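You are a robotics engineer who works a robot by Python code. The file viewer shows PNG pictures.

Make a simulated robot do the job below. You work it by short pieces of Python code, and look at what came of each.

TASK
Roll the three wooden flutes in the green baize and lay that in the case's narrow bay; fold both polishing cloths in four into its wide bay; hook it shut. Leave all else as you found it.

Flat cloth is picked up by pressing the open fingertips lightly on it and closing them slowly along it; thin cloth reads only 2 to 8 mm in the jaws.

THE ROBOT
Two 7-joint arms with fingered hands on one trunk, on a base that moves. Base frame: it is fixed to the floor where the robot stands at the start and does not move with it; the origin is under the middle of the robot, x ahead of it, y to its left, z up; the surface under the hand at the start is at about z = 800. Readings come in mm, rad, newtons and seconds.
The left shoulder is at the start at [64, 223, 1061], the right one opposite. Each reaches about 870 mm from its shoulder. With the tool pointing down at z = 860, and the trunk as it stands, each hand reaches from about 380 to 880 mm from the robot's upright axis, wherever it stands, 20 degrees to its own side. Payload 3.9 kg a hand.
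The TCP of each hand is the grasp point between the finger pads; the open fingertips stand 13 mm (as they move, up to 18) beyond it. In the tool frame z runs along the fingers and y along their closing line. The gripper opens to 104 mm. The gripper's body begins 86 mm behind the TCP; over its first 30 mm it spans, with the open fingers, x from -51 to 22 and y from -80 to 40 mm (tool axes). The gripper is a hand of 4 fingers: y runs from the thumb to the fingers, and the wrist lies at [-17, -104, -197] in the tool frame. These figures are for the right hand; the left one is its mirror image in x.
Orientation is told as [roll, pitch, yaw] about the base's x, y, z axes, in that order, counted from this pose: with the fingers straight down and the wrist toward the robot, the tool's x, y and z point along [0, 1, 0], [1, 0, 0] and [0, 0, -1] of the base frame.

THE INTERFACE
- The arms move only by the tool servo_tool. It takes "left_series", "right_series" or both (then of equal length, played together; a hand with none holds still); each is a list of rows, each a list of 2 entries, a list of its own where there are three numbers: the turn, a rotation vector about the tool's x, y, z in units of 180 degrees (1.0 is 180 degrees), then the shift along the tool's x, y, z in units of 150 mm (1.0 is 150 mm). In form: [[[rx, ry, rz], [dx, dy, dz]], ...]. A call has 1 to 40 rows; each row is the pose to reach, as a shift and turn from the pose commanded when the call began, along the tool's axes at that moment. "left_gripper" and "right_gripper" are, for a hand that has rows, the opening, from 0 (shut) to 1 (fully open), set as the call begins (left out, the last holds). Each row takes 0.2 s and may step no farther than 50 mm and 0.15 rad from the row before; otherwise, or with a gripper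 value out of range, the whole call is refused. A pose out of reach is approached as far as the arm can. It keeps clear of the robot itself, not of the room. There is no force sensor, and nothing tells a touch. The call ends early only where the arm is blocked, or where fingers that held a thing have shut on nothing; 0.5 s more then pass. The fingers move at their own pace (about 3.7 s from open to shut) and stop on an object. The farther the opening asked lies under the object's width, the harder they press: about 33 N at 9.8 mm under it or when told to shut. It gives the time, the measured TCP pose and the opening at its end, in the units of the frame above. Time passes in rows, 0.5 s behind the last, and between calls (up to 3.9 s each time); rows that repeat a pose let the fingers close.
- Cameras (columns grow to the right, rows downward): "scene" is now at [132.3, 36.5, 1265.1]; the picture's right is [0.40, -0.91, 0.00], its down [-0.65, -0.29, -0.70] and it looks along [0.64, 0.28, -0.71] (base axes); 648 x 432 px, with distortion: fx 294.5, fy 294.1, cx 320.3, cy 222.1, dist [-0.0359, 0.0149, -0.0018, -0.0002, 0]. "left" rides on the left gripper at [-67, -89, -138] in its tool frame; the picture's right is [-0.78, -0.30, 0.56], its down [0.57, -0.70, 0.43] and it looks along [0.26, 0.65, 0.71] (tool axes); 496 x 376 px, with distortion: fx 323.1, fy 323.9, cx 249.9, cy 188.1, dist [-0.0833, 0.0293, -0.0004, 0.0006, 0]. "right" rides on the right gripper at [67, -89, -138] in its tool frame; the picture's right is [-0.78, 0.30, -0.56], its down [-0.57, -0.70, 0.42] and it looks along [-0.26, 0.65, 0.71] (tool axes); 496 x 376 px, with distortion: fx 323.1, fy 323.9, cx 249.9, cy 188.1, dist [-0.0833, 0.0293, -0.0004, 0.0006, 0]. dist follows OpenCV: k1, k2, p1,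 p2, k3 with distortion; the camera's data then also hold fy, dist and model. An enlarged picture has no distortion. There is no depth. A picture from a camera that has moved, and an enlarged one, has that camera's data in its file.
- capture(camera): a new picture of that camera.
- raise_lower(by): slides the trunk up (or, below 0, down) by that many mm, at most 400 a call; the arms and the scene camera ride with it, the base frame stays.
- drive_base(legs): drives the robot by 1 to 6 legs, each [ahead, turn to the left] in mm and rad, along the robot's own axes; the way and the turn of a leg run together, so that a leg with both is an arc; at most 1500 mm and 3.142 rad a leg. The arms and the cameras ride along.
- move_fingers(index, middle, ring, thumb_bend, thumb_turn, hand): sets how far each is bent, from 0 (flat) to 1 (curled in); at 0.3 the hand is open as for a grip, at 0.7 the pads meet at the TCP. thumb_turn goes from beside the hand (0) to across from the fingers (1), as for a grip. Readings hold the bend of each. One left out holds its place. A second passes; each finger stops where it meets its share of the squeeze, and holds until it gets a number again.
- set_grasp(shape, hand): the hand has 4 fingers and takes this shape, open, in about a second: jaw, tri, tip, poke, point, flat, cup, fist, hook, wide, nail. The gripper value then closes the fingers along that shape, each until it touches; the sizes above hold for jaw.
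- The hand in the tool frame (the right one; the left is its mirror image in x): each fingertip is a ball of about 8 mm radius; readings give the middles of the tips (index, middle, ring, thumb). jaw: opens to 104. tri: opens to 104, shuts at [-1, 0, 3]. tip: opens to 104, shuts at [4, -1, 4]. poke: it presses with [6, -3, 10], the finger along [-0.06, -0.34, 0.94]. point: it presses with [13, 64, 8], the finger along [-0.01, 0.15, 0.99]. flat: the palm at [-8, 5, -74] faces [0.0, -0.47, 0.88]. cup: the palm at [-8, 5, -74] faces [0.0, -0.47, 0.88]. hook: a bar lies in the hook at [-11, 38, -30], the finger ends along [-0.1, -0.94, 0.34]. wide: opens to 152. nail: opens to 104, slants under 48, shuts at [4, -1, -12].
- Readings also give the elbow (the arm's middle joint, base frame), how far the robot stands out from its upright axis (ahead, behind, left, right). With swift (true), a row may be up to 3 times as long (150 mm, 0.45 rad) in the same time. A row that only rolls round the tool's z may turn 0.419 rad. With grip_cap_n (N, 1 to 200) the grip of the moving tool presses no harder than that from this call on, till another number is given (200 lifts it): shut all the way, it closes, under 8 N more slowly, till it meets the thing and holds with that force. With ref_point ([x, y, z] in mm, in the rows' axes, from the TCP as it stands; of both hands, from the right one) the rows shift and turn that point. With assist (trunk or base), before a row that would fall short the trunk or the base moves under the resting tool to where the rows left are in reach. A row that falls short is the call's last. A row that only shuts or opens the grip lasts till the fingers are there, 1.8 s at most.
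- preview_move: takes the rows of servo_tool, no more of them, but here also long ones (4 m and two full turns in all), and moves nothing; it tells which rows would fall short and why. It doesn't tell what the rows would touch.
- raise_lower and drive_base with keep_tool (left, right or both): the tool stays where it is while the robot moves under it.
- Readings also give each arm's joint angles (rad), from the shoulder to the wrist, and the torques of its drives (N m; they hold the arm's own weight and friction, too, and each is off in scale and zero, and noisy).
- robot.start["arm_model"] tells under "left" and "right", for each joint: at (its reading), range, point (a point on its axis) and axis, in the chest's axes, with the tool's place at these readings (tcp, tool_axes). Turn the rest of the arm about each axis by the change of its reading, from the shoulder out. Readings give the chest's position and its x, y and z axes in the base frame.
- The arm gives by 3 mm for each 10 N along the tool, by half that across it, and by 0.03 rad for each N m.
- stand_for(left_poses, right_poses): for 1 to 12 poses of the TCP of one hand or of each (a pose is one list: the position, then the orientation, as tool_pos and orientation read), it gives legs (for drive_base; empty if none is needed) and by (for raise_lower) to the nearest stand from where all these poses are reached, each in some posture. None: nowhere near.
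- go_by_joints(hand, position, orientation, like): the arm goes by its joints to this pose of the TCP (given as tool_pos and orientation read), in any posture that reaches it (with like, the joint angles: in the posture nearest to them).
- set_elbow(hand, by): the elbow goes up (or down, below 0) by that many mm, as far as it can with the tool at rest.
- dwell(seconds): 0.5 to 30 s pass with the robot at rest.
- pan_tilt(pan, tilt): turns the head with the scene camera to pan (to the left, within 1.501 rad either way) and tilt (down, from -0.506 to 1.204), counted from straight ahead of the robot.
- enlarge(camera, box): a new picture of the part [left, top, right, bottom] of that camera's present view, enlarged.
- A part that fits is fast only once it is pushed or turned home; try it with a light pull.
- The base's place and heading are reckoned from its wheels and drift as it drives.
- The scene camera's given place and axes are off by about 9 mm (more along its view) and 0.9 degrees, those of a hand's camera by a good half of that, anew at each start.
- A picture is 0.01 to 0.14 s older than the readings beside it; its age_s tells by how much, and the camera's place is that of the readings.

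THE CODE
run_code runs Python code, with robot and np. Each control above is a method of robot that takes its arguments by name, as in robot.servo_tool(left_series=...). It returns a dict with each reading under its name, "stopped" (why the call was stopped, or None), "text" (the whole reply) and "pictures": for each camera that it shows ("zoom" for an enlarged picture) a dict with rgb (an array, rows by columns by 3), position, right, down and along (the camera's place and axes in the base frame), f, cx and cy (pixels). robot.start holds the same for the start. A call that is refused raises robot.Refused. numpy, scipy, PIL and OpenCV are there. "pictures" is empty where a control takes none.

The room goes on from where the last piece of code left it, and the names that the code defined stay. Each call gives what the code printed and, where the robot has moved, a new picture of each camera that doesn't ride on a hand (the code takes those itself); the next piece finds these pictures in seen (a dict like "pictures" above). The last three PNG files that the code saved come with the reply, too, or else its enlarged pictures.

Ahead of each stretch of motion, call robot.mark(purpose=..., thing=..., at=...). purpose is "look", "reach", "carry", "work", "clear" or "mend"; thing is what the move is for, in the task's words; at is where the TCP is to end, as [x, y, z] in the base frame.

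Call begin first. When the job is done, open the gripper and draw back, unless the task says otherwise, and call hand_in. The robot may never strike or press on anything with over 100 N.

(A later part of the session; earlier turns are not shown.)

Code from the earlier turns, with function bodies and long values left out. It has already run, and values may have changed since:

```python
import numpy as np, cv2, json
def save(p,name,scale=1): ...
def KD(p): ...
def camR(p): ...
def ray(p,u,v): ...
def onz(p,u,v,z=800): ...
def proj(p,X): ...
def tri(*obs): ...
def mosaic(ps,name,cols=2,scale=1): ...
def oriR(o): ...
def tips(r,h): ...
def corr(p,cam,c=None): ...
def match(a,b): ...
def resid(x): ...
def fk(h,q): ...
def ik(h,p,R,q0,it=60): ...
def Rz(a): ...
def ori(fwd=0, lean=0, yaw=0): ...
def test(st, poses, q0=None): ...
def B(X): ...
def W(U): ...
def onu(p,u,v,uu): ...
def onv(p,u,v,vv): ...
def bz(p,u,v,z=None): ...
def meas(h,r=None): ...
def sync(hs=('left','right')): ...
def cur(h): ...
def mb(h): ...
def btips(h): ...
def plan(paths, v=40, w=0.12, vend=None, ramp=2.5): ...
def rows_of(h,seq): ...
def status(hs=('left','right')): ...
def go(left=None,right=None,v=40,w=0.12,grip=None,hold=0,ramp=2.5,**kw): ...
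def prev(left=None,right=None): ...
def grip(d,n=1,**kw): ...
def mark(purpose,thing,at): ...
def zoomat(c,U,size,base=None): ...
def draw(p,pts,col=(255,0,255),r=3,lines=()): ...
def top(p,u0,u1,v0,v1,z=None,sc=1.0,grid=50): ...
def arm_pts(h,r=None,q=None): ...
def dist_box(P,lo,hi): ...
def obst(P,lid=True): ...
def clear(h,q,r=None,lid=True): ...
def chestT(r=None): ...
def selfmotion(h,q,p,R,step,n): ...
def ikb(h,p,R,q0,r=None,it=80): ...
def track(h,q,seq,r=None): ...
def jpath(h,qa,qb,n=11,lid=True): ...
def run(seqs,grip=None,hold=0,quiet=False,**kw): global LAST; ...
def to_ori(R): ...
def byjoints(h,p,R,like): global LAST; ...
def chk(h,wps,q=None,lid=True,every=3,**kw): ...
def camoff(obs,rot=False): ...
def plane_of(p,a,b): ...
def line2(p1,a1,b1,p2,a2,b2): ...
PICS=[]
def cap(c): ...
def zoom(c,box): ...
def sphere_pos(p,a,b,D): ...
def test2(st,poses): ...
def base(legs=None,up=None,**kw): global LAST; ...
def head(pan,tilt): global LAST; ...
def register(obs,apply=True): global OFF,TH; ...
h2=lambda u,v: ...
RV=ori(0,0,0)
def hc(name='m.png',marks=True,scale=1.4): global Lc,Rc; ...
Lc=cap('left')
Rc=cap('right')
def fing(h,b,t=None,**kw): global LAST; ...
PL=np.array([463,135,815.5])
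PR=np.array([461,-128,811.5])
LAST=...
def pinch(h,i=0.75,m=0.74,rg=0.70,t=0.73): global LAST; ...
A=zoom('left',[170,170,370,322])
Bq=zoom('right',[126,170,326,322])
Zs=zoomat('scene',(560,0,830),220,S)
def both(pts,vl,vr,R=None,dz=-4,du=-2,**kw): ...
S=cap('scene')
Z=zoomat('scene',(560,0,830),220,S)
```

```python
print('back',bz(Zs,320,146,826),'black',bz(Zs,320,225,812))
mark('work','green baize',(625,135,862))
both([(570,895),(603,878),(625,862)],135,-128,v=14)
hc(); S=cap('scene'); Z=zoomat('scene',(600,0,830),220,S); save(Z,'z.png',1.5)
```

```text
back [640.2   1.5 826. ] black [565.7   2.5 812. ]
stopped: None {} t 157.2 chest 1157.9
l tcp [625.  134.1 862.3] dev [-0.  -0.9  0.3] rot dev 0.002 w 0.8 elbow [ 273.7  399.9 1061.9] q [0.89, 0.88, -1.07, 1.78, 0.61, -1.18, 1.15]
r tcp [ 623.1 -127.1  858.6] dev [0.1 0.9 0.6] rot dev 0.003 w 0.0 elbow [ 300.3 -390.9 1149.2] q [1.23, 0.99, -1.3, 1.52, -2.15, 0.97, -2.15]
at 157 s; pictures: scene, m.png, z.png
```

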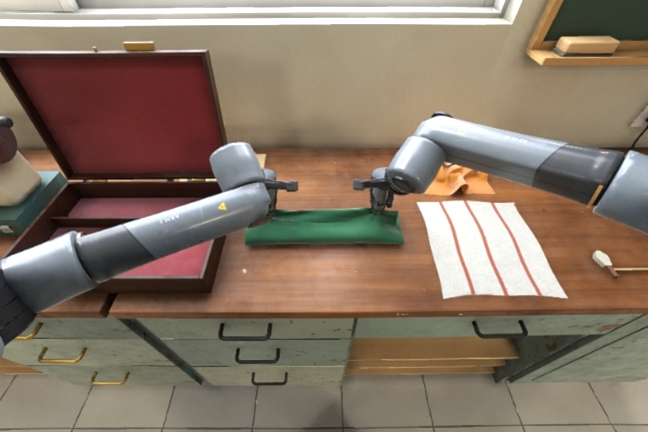

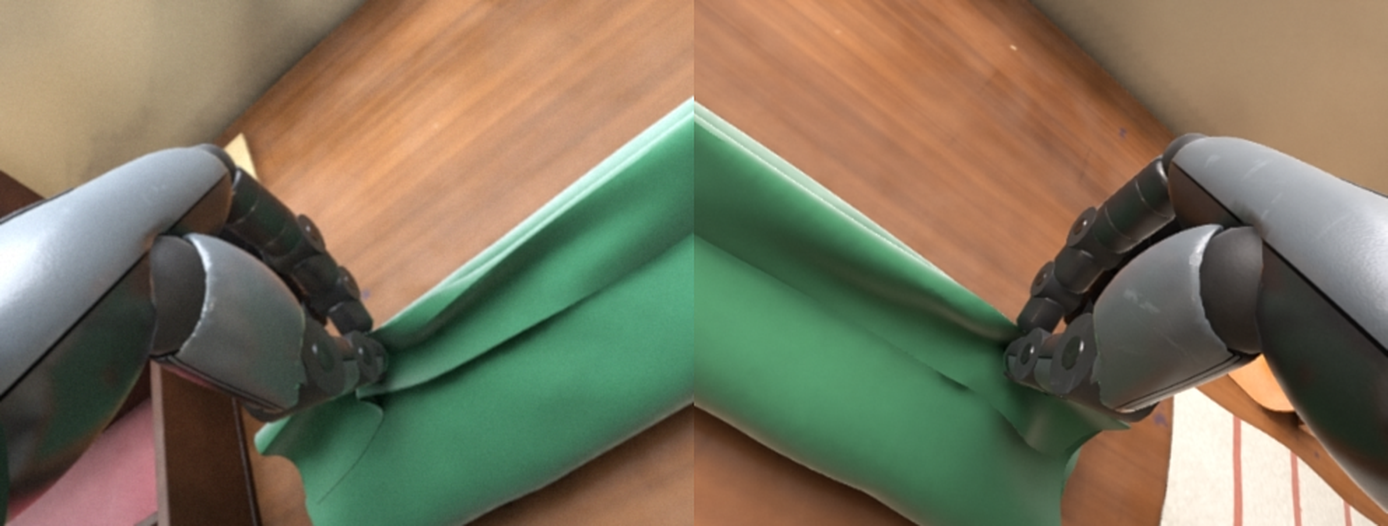

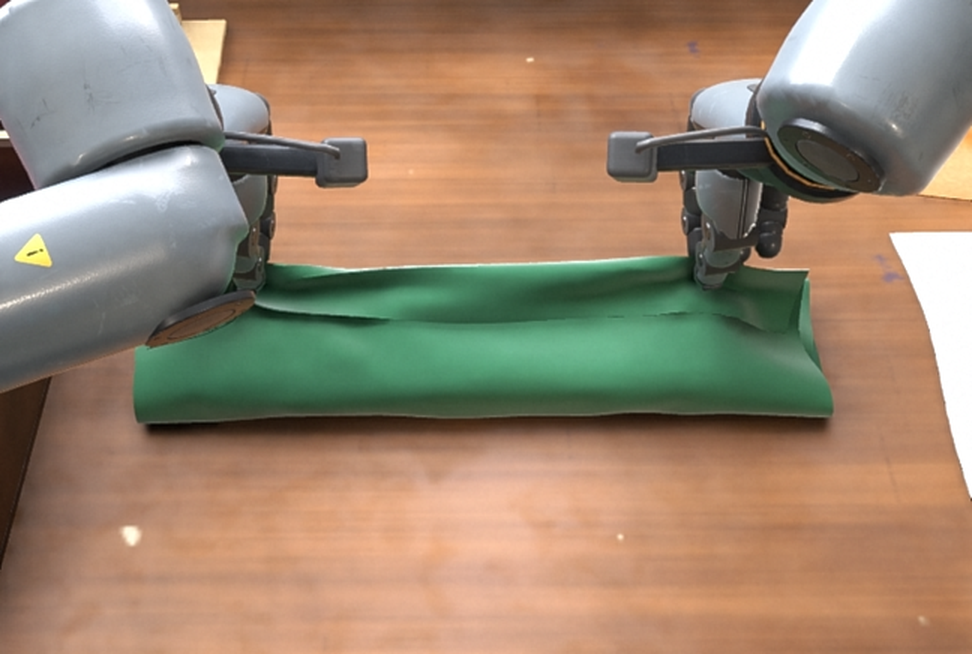

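```python
mark('work','green baize',(678,135,853))
both([(650,860),(678,853)],135,-128,v=9)
hc('m0.png'); S=cap('scene'); Z=zoomat('scene',(630,0,830),220,S)
mark('clear','green baize',(700,135,895))
pl,Rl=cur('left'); pr,Rr=cur('right')
run({'left':[(pl+[d,0,0],Rl) for d in (1,3,6,9,12)],'right':[(pr+[d,0,0],Rr) for d in (1,3,6,9,12)]},{'left':26,'right':26},quiet=True)
both([(700,865),(690,900)],135,-128,v=[10,16])
hc(); S=cap('scene'); Z2_=zoomat('scene',(630,0,830),220,S); mosaic([Z,Z2_],'z.png')
```

```text
stopped: None {} t 159.4 chest 1158.6
l tcp [678.4 134.8 853.1] dev [ 0.4 -0.2  0.1] rot dev 0.002 w 0.8 elbow [ 297.9  367.2 1064. ] q [0.97, 0.77, -1.1, 1.52, 0.66, -1.09, 1.06]
r tcp [ 675.5 -126.6  849.6] dev [-0.5  1.4  0.6] rot dev 0.003 w 0.1 elbow [ 319.8 -358.7 1136. ] q [1.24, 0.85, -1.3, 1.24, -2.09, 0.9, -2.31]
stopped: None {} t 162.7 chest 1158.9
l tcp [690.1 134.5 900.9] dev [ 0.1 -0.5  0.9] rot dev 0.002 w 26.9 elbow [ 306.8  365.3 1086.1] q [1.05, 0.78, -1.06, 1.52, 0.75, -1.15, 1.01]
r tcp [ 688.  -126.9  896.5] dev [0.  1.1 0.5] rot dev 0.002 w 27.6 elbow [ 322.3 -357.5 1155. ] q [1.3, 0.86, -1.26, 1.22, -2.03, 0.96, -2.38]
at 163 s; pictures: scene, m0.png, m.png, z.png
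```

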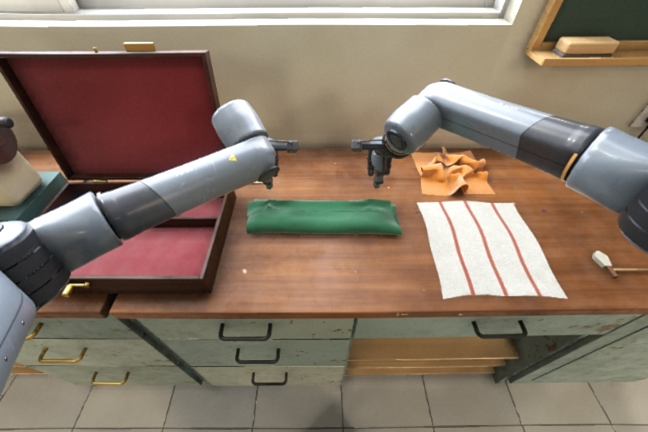

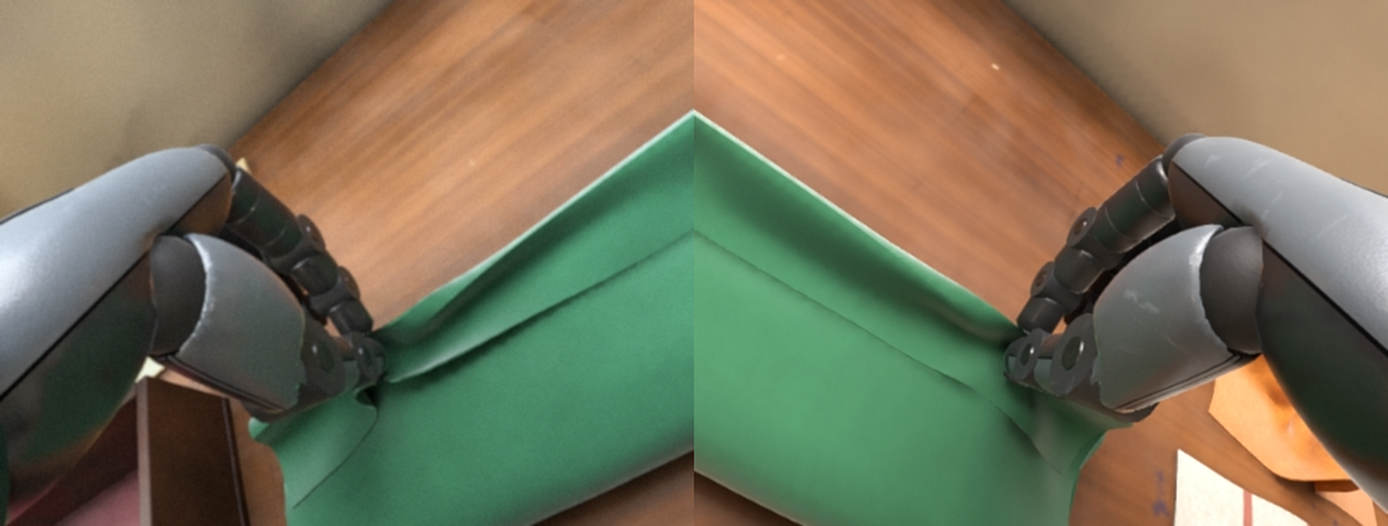

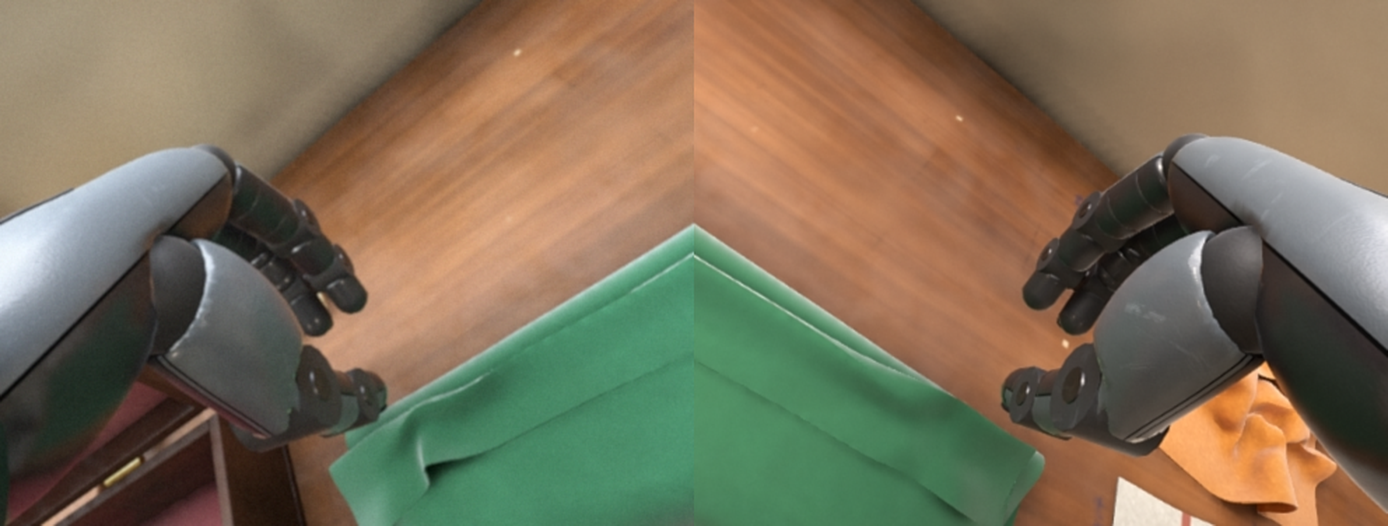

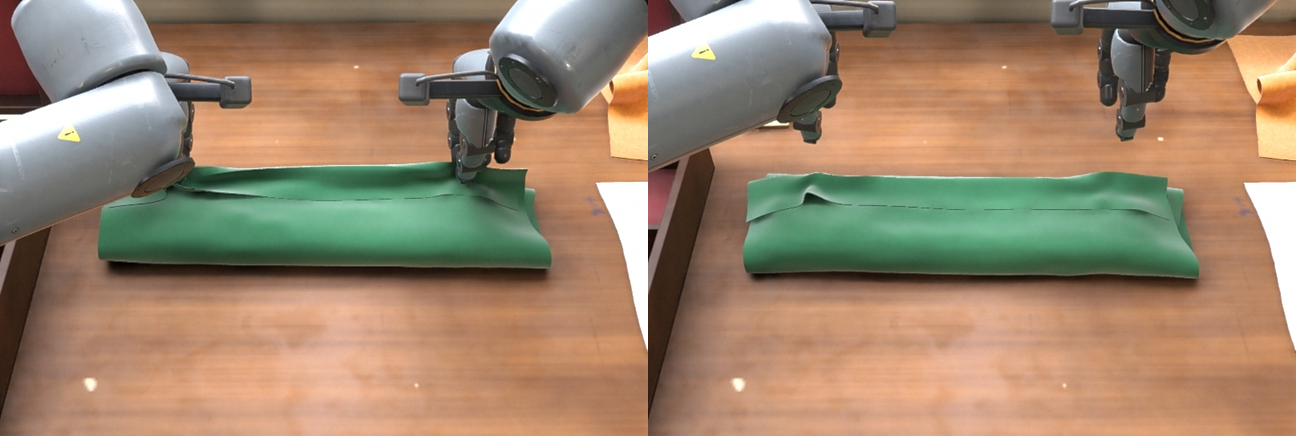

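```python
for x_ in (130,200,342,420,500):
    print(x_,'crest',bz(Z2_,x_,177,833),'hem',bz(Z2_,x_,209,835),'near',bz(Z2_,x_,276,806))
print('L crest',bz(Lc,600/1.4,312/1.4,841),'back',bz(Lc,600/1.4,280/1.4,832),'hem',bz(Lc,600/1.4,400/1.4,841))
print('R crest',bz(Rc,100/1.4,315/1.4,837),'back',bz(Rc,100/1.4,285/1.4,828),'hem',bz(Rc,100/1.4,425/1.4,837))
print(bz(Z2_,98,270,806),bz(Z2_,551,276,806))
A=zoom('left',[230,160,496,376]); Bq=zoom('right',[0,160,266,376]); mosaic([A,Bq],'m.png',scale=1.4)
```

```text
130 crest [677.6 169.4 833. ] hem [637.1 163.6 835. ] near [588.2 161.8 806. ]
200 crest [677.  108.3 833. ] hem [636.6 104.8 835. ] near [587.7 103.8 806. ]
342 crest [675.8 -15.6 833. ] hem [635.4 -14.4 835. ] near [586.6 -13.6 806. ]
420 crest [675.2 -83.6 833. ] hem [634.8 -79.8 835. ] near [586.1 -78.1 806. ]
500 crest [ 674.5 -153.2  833. ] hem [ 634.2 -146.8  835. ] near [ 585.5 -144.1  806. ]
L crest [671.3  48.2 841. ] back [686.8  38.6 832. ] hem [642.4  68.5 841. ]
R crest [668.  -41.6 837. ] back [682.5 -32.6 828. ] hem [632.2 -66.6 837. ]
[594.9 189.3 806. ] [ 585.1 -186.2  806. ]
at 163 s; pictures: m.png
```

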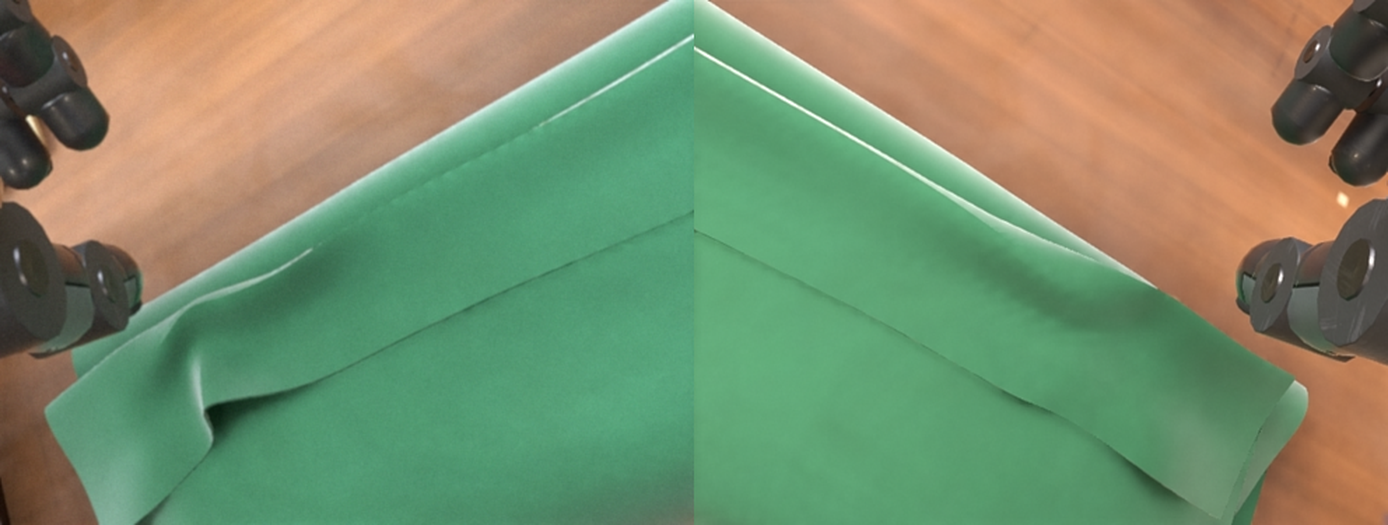

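```python
mark('reach','green baize roll',(649,100,851))
go(left=[((660,105,875),RV),((649,100,860),RV),((649,100,850),RV)],right=[((657,-115,872),RV),((646,-110,858),RV),((646,-110,848),RV)],v=[15,10,4],grip={'left':3,'right':3})
A=zoom('left',[170,170,436,372]); Bq=zoom('right',[60,170,326,372]); mosaic([A,Bq],'m.png',scale=1.3)
```

```text
stopped: None {} t 164.9 chest 1158.9
l tcp [649.1  99.9 849.9] dev [ 0.1 -0.1 -0.1] rot dev 0.002 w 4.1 elbow [ 295.4  362.9 1055. ] q [0.95, 0.74, -1.11, 1.62, 0.6, -1.17, 1.16]
r tcp [ 645.4 -108.6  848.2] dev [-0.6  1.4  0.2] rot dev 0.003 w 1.5 elbow [ 316.  -366.  1140.9] q [1.25, 0.88, -1.32, 1.38, -2.15, 0.95, -2.18]
at 165 s; pictures: scene, m.png
```

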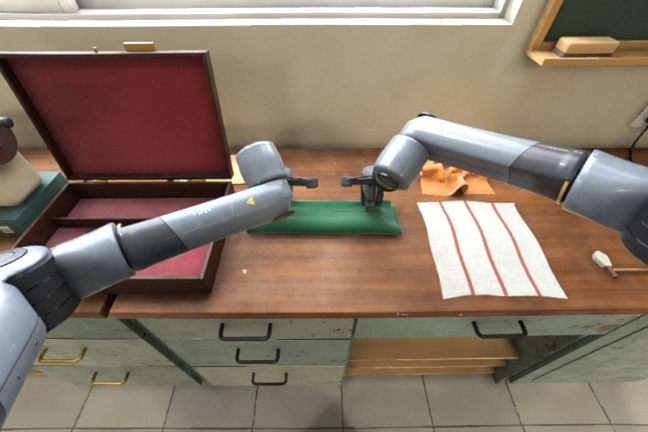

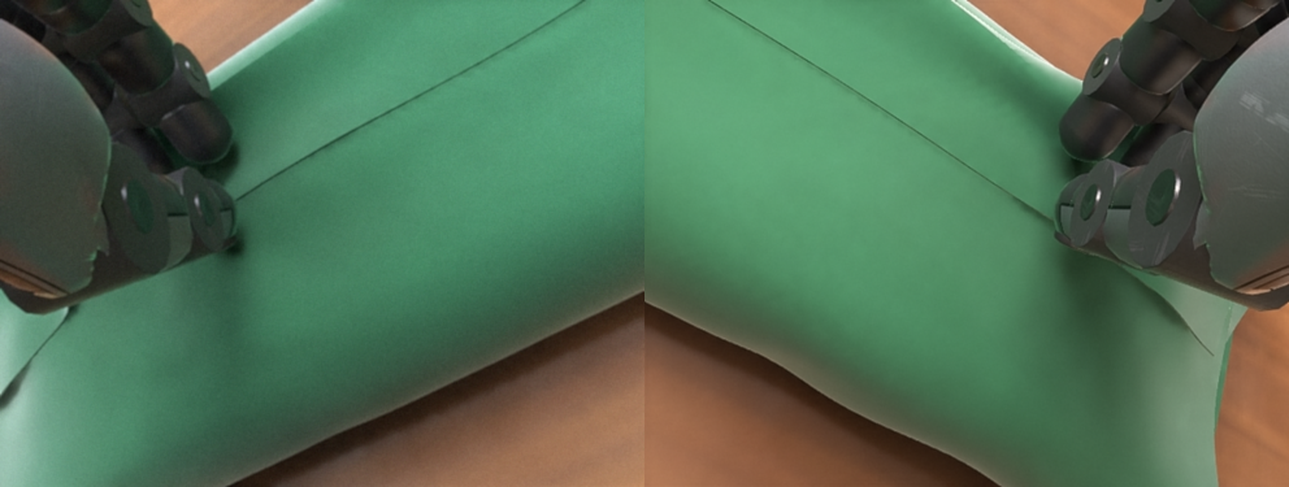

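```python
run({'left':[((650,100,z),RV) for z in (847.5,845)],'right':[((648,-110,z),RV) for z in (845.5,843)]})
A=zoom('left',[170,170,436,372]); Bq=zoom('right',[60,170,326,372]); mosaic([A,Bq],'m.png',scale=1.3)
```

```text
stopped: None {} t 165.9 chest 1159.0
l tcp [650.5  99.8 847.3] dev [ 0.5 -0.2  2.3] rot dev 0.003 w 4.1 elbow [ 295.9  361.7 1054.1] q [0.95, 0.74, -1.12, 1.61, 0.59, -1.16, 1.16]
r tcp [ 647.2 -108.7  843.7] dev [-0.8  1.3  0.7] rot dev 0.003 w 1.5 elbow [ 316.6 -364.1 1138. ] q [1.24, 0.87, -1.32, 1.37, -2.16, 0.94, -2.18]
at 166 s; pictures: scene, m.png
```

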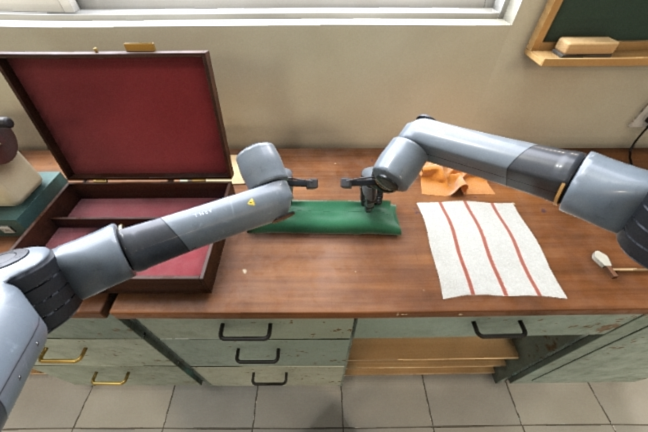

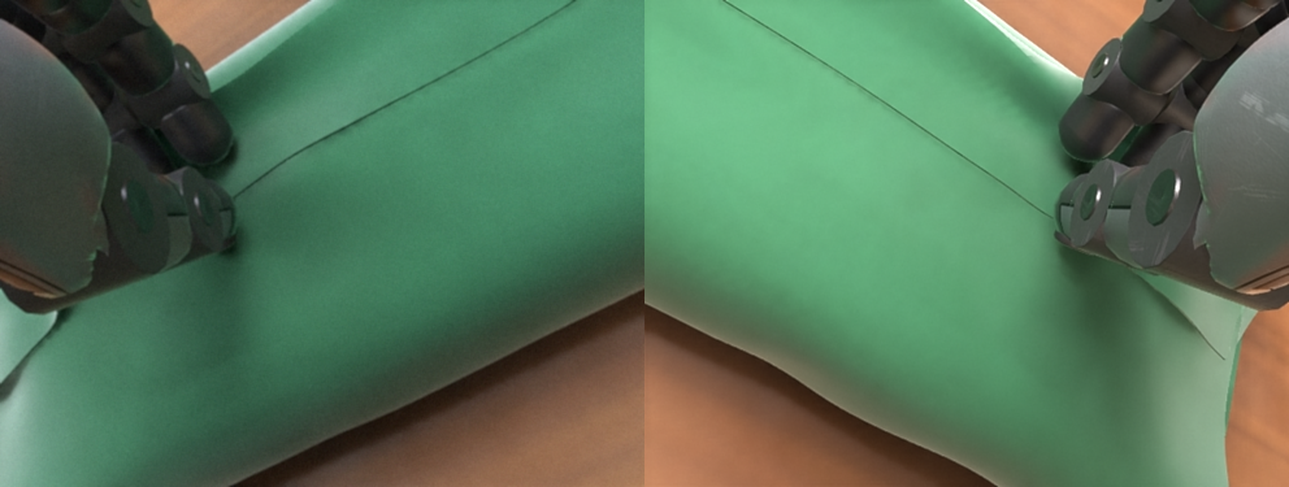

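```python
mark('work','green baize roll',(695,100,845.5))
go(left=[((695,100,845.5),RV)],right=[((693,-110,842.3),RV)],v=7)
hc(); S=cap('scene'); Z=zoomat('scene',(660,0,830),220,S); save(Z,'z.png',1.5)
```

```text
stopped: None {} t 168.3 chest 1159.0
l tcp [695.4  99.6 847.6] dev [ 0.4 -0.4  2.1] rot dev 0.002 w 4.3 elbow [ 314.9  332.6 1062.9] q [1.03, 0.65, -1.13, 1.39, 0.66, -1.08, 1.07]
r tcp [ 692.  -108.8  843.9] dev [-1.   1.2  1.6] rot dev 0.003 w 4.5 elbow [ 331.  -333.8 1130. ] q [1.26, 0.75, -1.3, 1.12, -2.09, 0.89, -2.34]
at 168 s; pictures: scene, m.png, z.png
```

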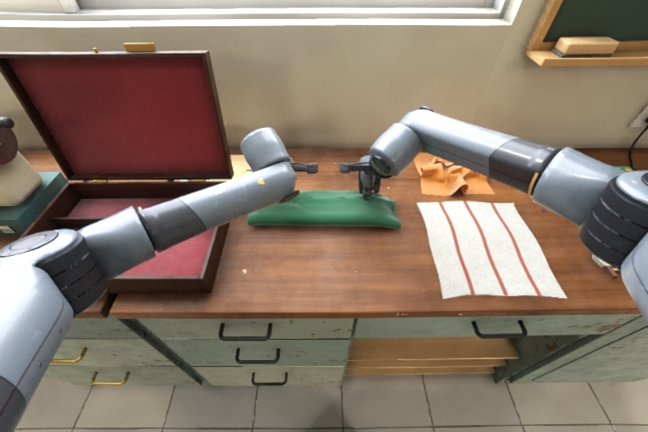

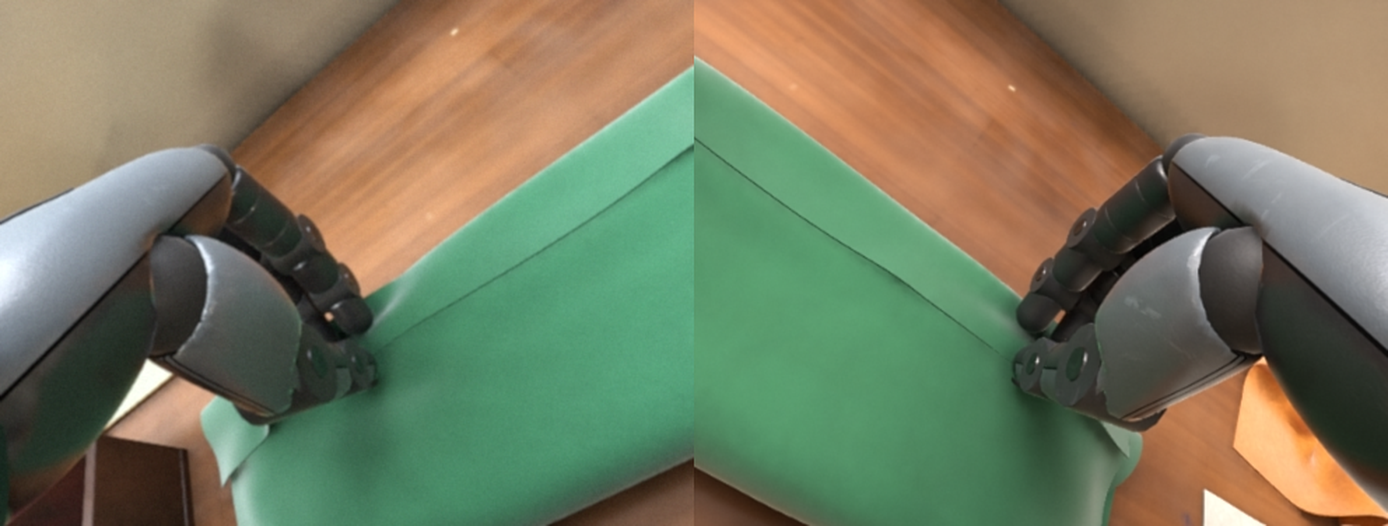

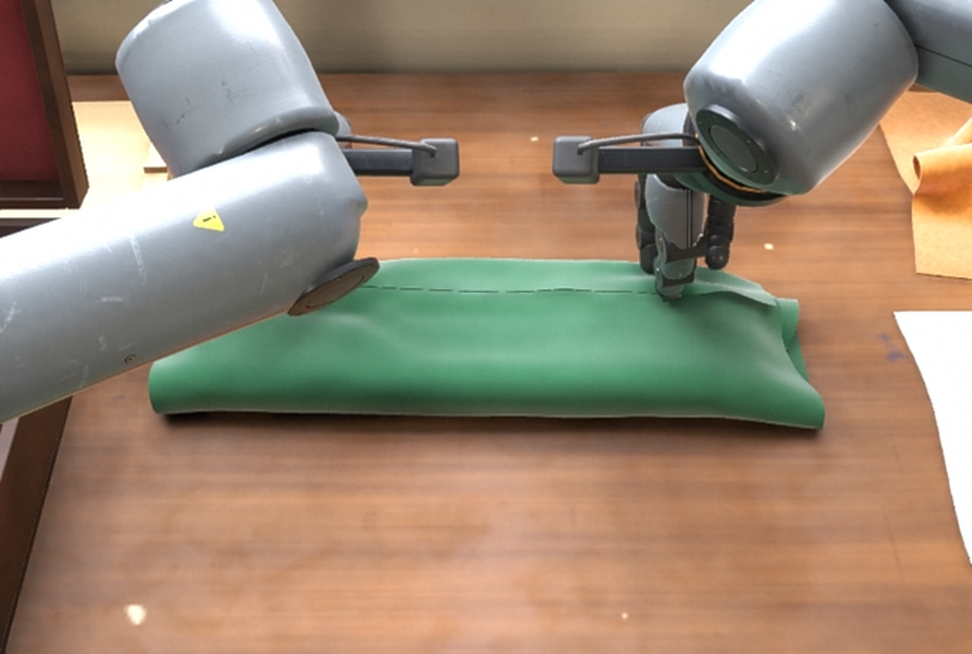

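```python
mark('work','green baize roll',(762,100,833))
go(left=[((724,100,845.3),RV),((742,100,841),RV),((762,100,833),RV)],right=[((722,-110,842),RV),((742,-110,838.5),RV),((762,-110,830),RV)],v=7)
hc(); S=cap('scene'); Z=zoomat('scene',(680,0,830),220,S); save(Z,'z.png',1.5)
```

```text
stopped: None {} t 171.2 chest 1159.0
l tcp [762.3  99.5 832.4] dev [ 0.3 -0.5 -0.6] rot dev 0.005 w 3.4 elbow [ 339.9  258.  1071.8] q [1.16, 0.41, -1.15, 0.88, 0.78, -0.91, 0.87]
r tcp [ 761.6 -109.1  830.1] dev [-0.4  0.9  0.1] rot dev 0.004 w 1.4 elbow [ 350.3 -255.  1110.1] q [1.28, 0.46, -1.22, 0.54, -1.95, 0.78, -2.7]
at 171 s; pictures: scene, m.png, z.png
```

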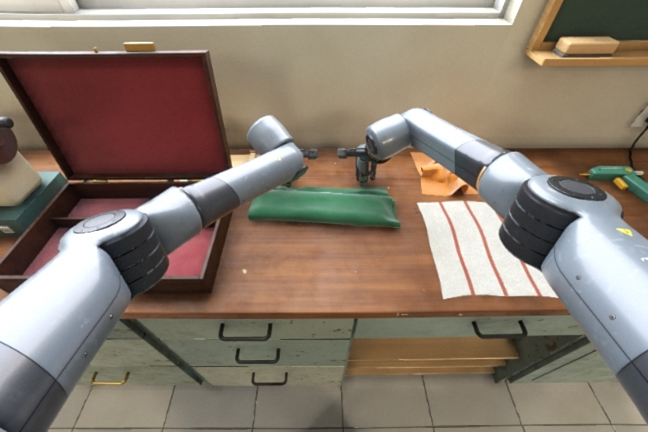

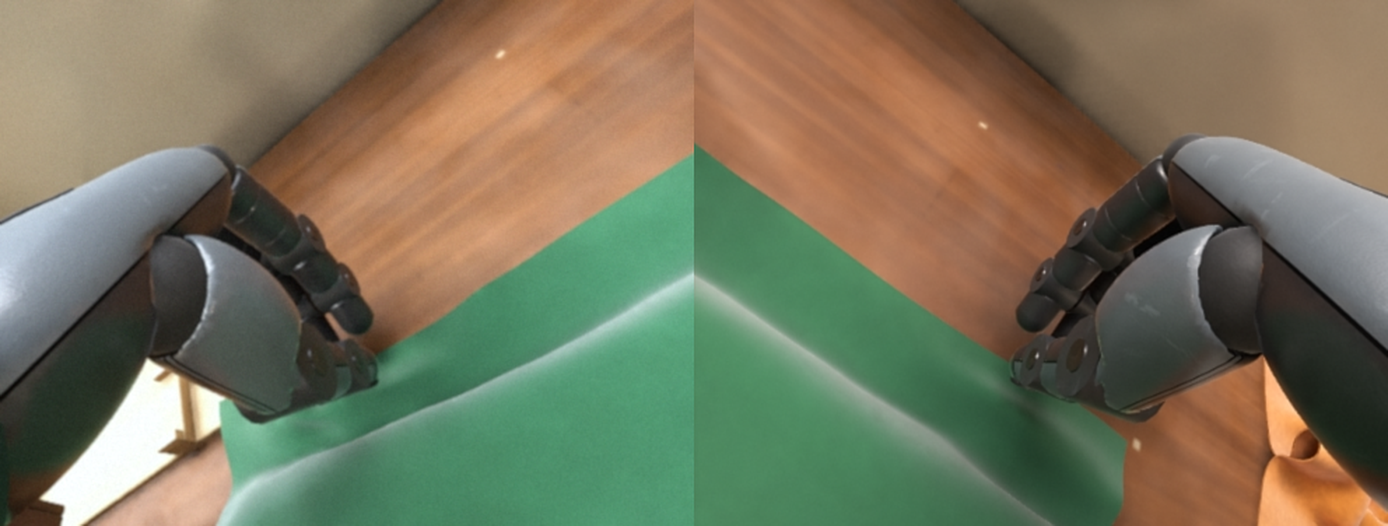

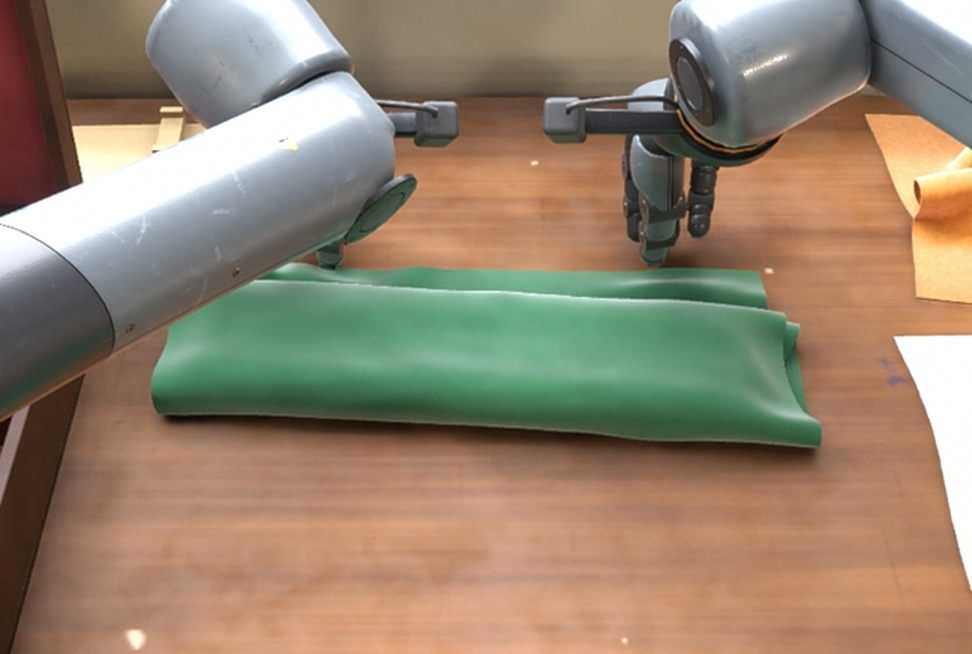

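```python
for a,b in [((165,412),(280,281)),((330,419),(380,286)),((490,428),(500,292)),((650,438),(660,299)),((810,446),(780,312))]:
    print('near',bz(Z,a[0]/1.5,a[1]/1.5,806),'far',bz(Z,b[0]/1.5,b[1]/1.5,828))
print('tail',bz(Z,500/1.5,269/1.5,800),bz(Z,765/1.5,272/1.5,800))
```

```text
near [636.2 185.5 806. ] far [723.1 124.6 828. ]
near [629.9  90.  806. ] far [718.   63.6 828. ]
near [622.2  -1.6 806. ] far [712.   -8.9 828. ]
near [613.9 -91.9 806. ] far [ 704.9 -104.7  828. ]
near [ 607.1 -181.1  806. ] far [ 692.9 -174.6  828. ]
tail [764.1 -10.5 800. ] [ 759.5 -181.   800. ]
at 171 s; pictures: none, as the robot has not moved
```

```python
mark('reach','green baize roll',(702,100,844))
go(left=[((755,100,858),RV),((715,100,864),RV),((702,100,853),RV),((702,100,844),RV)],right=[((750,-110,855),RV),((698,-110,860),RV),((684,-110,849),RV),((684,-110,840.5),RV)],v=[15,18,10,5])
mark('work','green baize roll',(645,100,844))
go(left=[((645,100,844),RV)],right=[((632,-110,840.5),RV)],v=8)
hc(); S=cap('scene'); Z=zoomat('scene',(660,0,830),220,S); save(Z,'z.png',1.5)
```

```text
stopped: None {} t 173.8 chest 1159.0
l tcp [702.   99.7 847.2] dev [ 0.  -0.3  3.2] rot dev 0.001 w 3.4 elbow [ 317.9  326.1 1063. ] q [1.04, 0.63, -1.13, 1.35, 0.66, -1.07, 1.05]
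r tcp [ 683.1 -108.9  843.2] dev [-0.9  1.1  2.7] rot dev 0.003 w 1.8 elbow [ 328.8 -339.7 1132.9] q [1.26, 0.78, -1.32, 1.17, -2.1, 0.89, -2.3]
stopped: stopped in row 6 (right hand): the arm was blocked; the commanded pose is now the measured one {'stopped in row 6 (right hand)': 'the arm was blocked; the commanded pose is now the measured one'} t 175.4 chest 1158.6
l tcp [678.   99.6 845.8] dev [33.  -0.4  1.8] rot dev 0.005 w 2.4 elbow [ 306.8  344.8 1057.1] q [0.99, 0.68, -1.12, 1.48, 0.62, -1.11, 1.11]
r tcp [ 665.3 -107.4  845.2] dev [33.3  2.6  4.7] rot dev 0.019 w 6.9 elbow [ 322.  -355.3 1137.9] q [1.26, 0.84, -1.33, 1.29, -2.14, 0.9, -2.21]
at 176 s; pictures: scene, m.png, z.png
```

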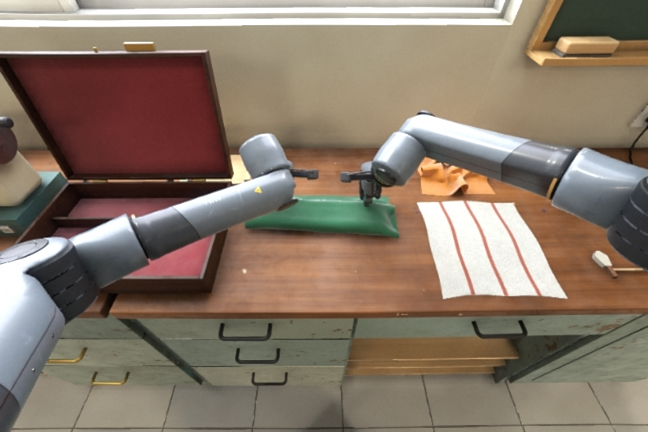

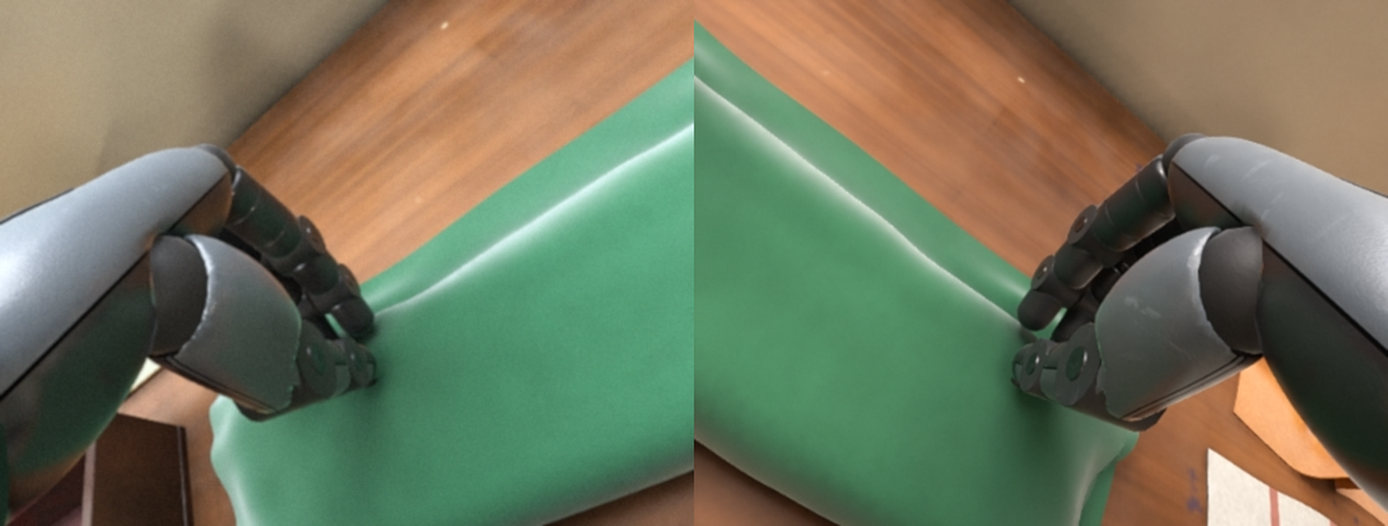

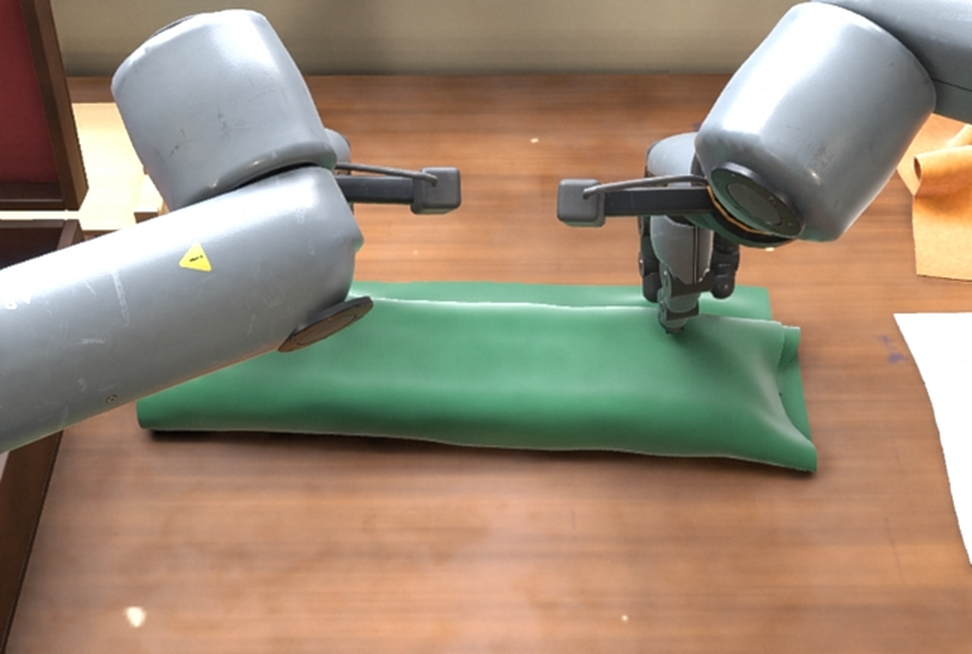

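```python
for a,b in [((150,429),None),((330,436),(380,298)),((490,447),(500,303)),((650,454),(620,307)),((810,471),(780,321))]:
    print('near',bz(Z,a[0]/1.5,a[1]/1.5,806),'far',b and bz(Z,b[0]/1.5,b[1]/1.5,828))
print('tail',bz(Z,500/1.5,284/1.5,800),bz(Z,767/1.5,289/1.5,800))
print(LAST['right_fingertips'],LAST['right_joint torques'],LAST['left_fingertips'])
Zr=zoomat('scene',(660,-160,820),70,S); Bq=zoom('right',[200,250,366,376]); mosaic([Zr,Bq],'m.png',scale=1.1)
```

```text
near [606.3 189.3 806. ] far None
near [600.3  88.  806. ] far [687.7  62.4 828. ]
near [591.5  -1.  806. ] far [682.8  -8.3 828. ]
near [585.7 -89.  806. ] far [678.8 -78.4 828. ]
near [ 573.  -174.8  806. ] far [ 666.3 -170.1  828. ]
tail [728.7  -9.7 800. ] [ 722.6 -176.3  800. ]
[[8.7, 11.3, 4.3], [-11.1, 10.4, 3.4], [-30.3, 11.4, -0.3], [-0.1, -10.8, 3.1]] [18.55, 5.42, 9.25, -0.01, 0.4, -0.38, -0.06] [[-7.9, 10.2, 3.7], [11.5, 8.0, 2.5], [30.1, 8.8, -0.5], [-0.4, -9.8, 3.5]]
at 176 s; pictures: m.png
```

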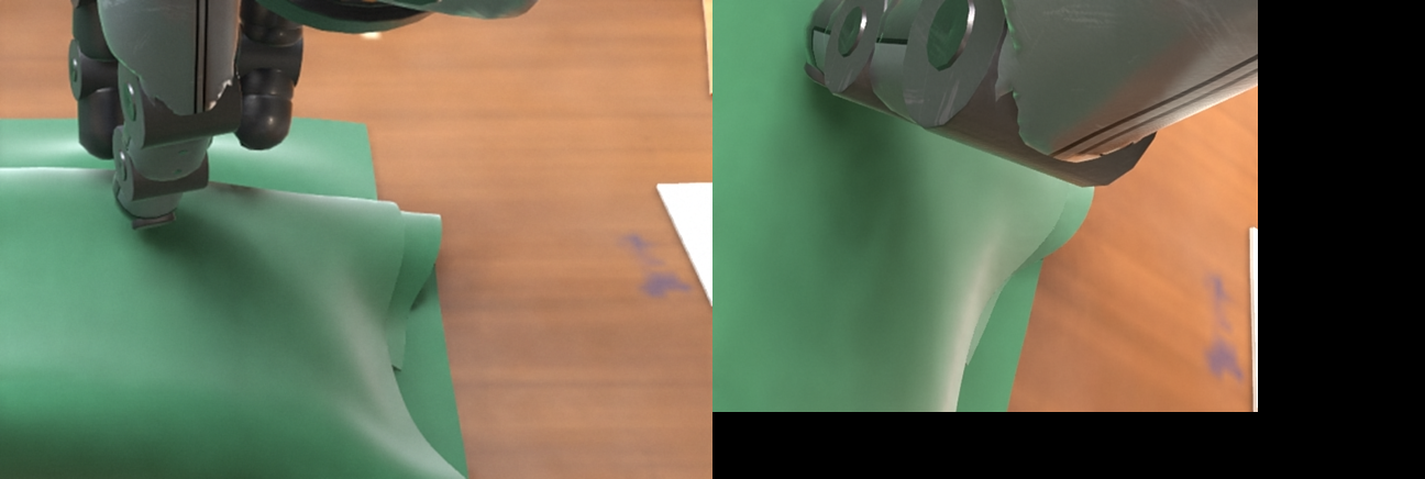

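```python
print('inner corner',bz(Zr,403/1.1,370/1.1,808),'far loop',bz(Zr,440/1.1,216/1.1,815))
Zc=zoomat('scene',(640,330,830),130,S); save(Zc,'z.png',1.5)
PS=[('bay','left',(668,561,835),ori(8)),('bay','right',(668,361,835),ori(8)),('up','left',(630,561,925),ori(8)),('up','right',(630,361,925),ori(8))]
for st in [(30,10,0.35,1160),(50,10,0.35,1160),(50,10,0.35,1060),(60,20,0.4,1100),(70,20,0.3,1100),(70,20,0.45,1160),(70,20,0.35,1160)]: test2(st,PS)
```

```text
inner corner [ 627.1 -169.   808. ] far loop [ 673.6 -185.   815. ]
(30, 10, 0.35, 1160)  | bayL m0.87 q4=0.90 | bayR X20 | upL m1.21 q4=1.31 | upR m0.47 q4=0.68
(50, 10, 0.35, 1160)  | bayL m1.03 q4=1.06 | bayR m0.27 q4=0.33 | upL m1.10 q4=1.41 | upR m0.49 q4=0.77
(50, 10, 0.35, 1060)  | bayL m1.18 q4=1.21 | bayR m0.45 q4=0.59 | upL m1.05 q4=1.43 | upR m0.58 q4=0.81
(60, 20, 0.4, 1100)  | bayL m1.17 q4=1.20 | bayR m0.57 q4=0.78 | upL m1.05 q4=1.46 | upR m0.68 q4=0.99
(70, 20, 0.3, 1100)  | bayL m1.13 q4=1.38 | bayR m0.38 q4=0.62 | upL m0.90 q4=1.61 | upR m0.52 q4=0.87
(70, 20, 0.45, 1160)  | bayL m1.05 q4=1.08 | bayR m0.57 q4=0.81 | upL m1.09 q4=1.43 | upR m0.70 q4=1.07
(70, 20, 0.35, 1160)  | bayL m1.20 q4=1.23 | bayR m0.38 q4=0.60 | upL m0.98 q4=1.53 | upR m0.54 q4=0.92
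at 176 s; pictures: z.png
```

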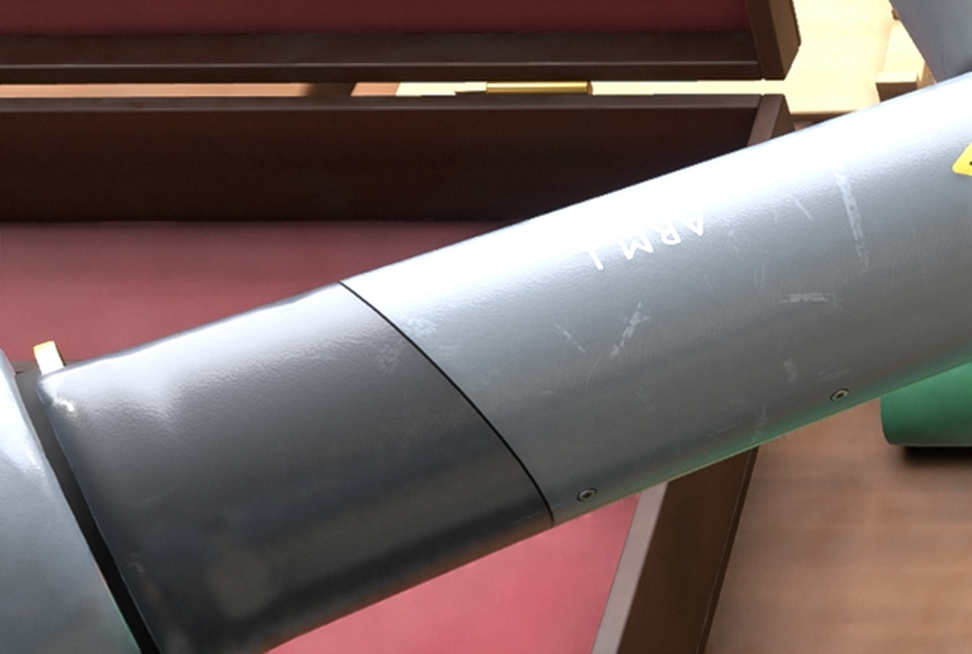

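```python
i0=[i for i,p in enumerate(PICS) if p['cam']=='scene' and p['position'][2]>1340][0]
Sa=PICS[i0]; La=[p for p in PICS[i0:] if p['cam']=='left'][0]
mosaic([cv2.resize(Sa['rgb'][160:310,100:260],None,fx=5,fy=5,interpolation=cv2.INTER_CUBIC),cv2.resize(La['rgb'][100:350,296:496],None,fx=3,fy=3,interpolation=cv2.INTER_CUBIC)],'m.png')
Rc=cap('left')
```

```text
at 176 s; pictures: m.png
```

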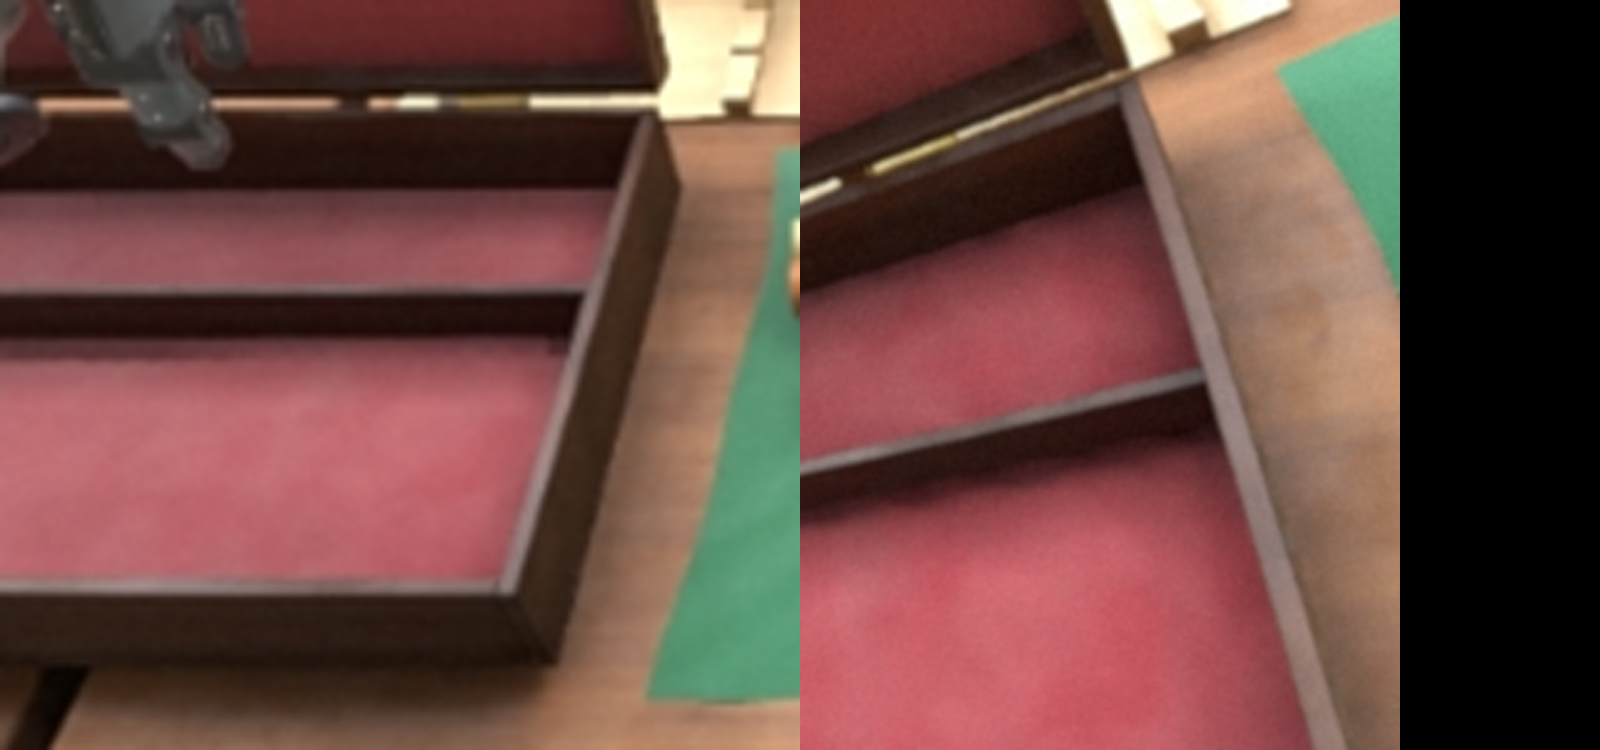

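```python
f=lambda x,y:(100+(x+0.5)/5-0.5,160+(y+0.5)/5-0.5)
g=lambda x,y:(296+(x-800+0.5)/3-0.5,100+(y+0.5)/3-0.5)
for z in (803,805,807,809): print(z,'back floor',bz(Sa,*f(560,188),z),'div foot',bz(Sa,*f(480,337),z))
print('back wall inner top',bz(Sa,*f(600,116),854),'outer',bz(Sa,*f(600,108),854), 'inner right',bz(Sa,*f(585,288),854),bz(Sa,*f(497,584),854))
for z in (832,836,840,845): print(z,'div top front',bz(Sa,*f(560,294),z),'back',bz(Sa,*f(560,287),z),'| L',bz(La,*g(1190,385),z+7),bz(La,*g(1188,372),z+7))
print('L back floor',bz(La,*g(1120,192),813),'L div foot',bz(La,*g(1150,440),813),'L back top',bz(La,*g(1100,105),861))
```

```text
803 back floor [722.9 307.8 803. ] div foot [615.2 322.4 803. ]
805 back floor [720.8 306.7 805. ] div foot [613.5 321.3 805. ]
807 back floor [718.6 305.7 807. ] div foot [611.8 320.2 807. ]
809 back floor [716.5 304.6 809. ] div foot [610.  319.1 809. ]
back wall inner top [723.4 272.6 854. ] outer [729.8 274.1 854. ] inner right [601.2 252.6 854. ] [441.8 251.8 854. ]
832 div top front [617.6 274.5 832. ] back [622.2 275.6 832. ] | L [614.9 261.2 839. ] [619.5 260.7 839. ]
836 div top front [613.9 272.5 836. ] back [618.5 273.6 836. ] | L [613.  260.9 843. ] [617.6 260.4 843. ]
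840 div top front [610.3 270.5 840. ] back [614.8 271.6 840. ] | L [611.2 260.5 847. ] [615.6 260.1 847. ]
845 div top front [605.7 268.  845. ] back [610.2 269.1 845. ] | L [608.8 260.2 852. ] [613.2 259.7 852. ]
L back floor [715.1 267.9 813. ] L div foot [610.5 280.5 813. ] L back top [720.5 261.5 861. ]
at 176 s; pictures: none, as the robot has not moved
```

```python
RB=ori(0,0,-4.3); GL=np.array([646.,105,822]); GR=np.array([629.5,-97,818])
mark('reach','green baize roll',GL)
go(left=[((672,101,870),RV),(GL+[0,0,62],RB)],right=[((660,-106,868),RV),(GR+[0,0,62],RB)],v=[15,25],grip={'left':104,'right':104})
LAST=robot.set_grasp(shape='wide',hand='left'); LAST=robot.set_grasp(shape='wide',hand='right')
print(LAST['left_width'],LAST['left_fingertips'])
S=cap('scene'); Z=zoomat('scene',(640,0,830),220,S); save(Z,'z.png',1.5); hc()
```

```text
stopped: None {} t 177.1 chest 1158.8
l tcp [648.5 104.7 885.3] dev [ 2.5 -0.3  1.3] rot dev 0.005 w 94.9 elbow [ 294.3  375.2 1069.1] q [0.97, 0.8, -1.06, 1.69, 0.67, -1.18, 1.05]
r tcp [630.7 -96.9 880.8] dev [1.2 0.1 0.8] rot dev 0.005 w 97.2 elbow [ 317.4 -367.5 1160.1] q [1.31, 0.91, -1.32, 1.48, -2.16, 1.06, -2.04]
151.6 [[-14.6, 81.6, -13.4], [12.0, 84.6, -12.9], [36.5, 82.6, -16.7], [-0.5, -83.8, -14.3]]
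at 180 s; pictures: scene, z.png, m.png
```

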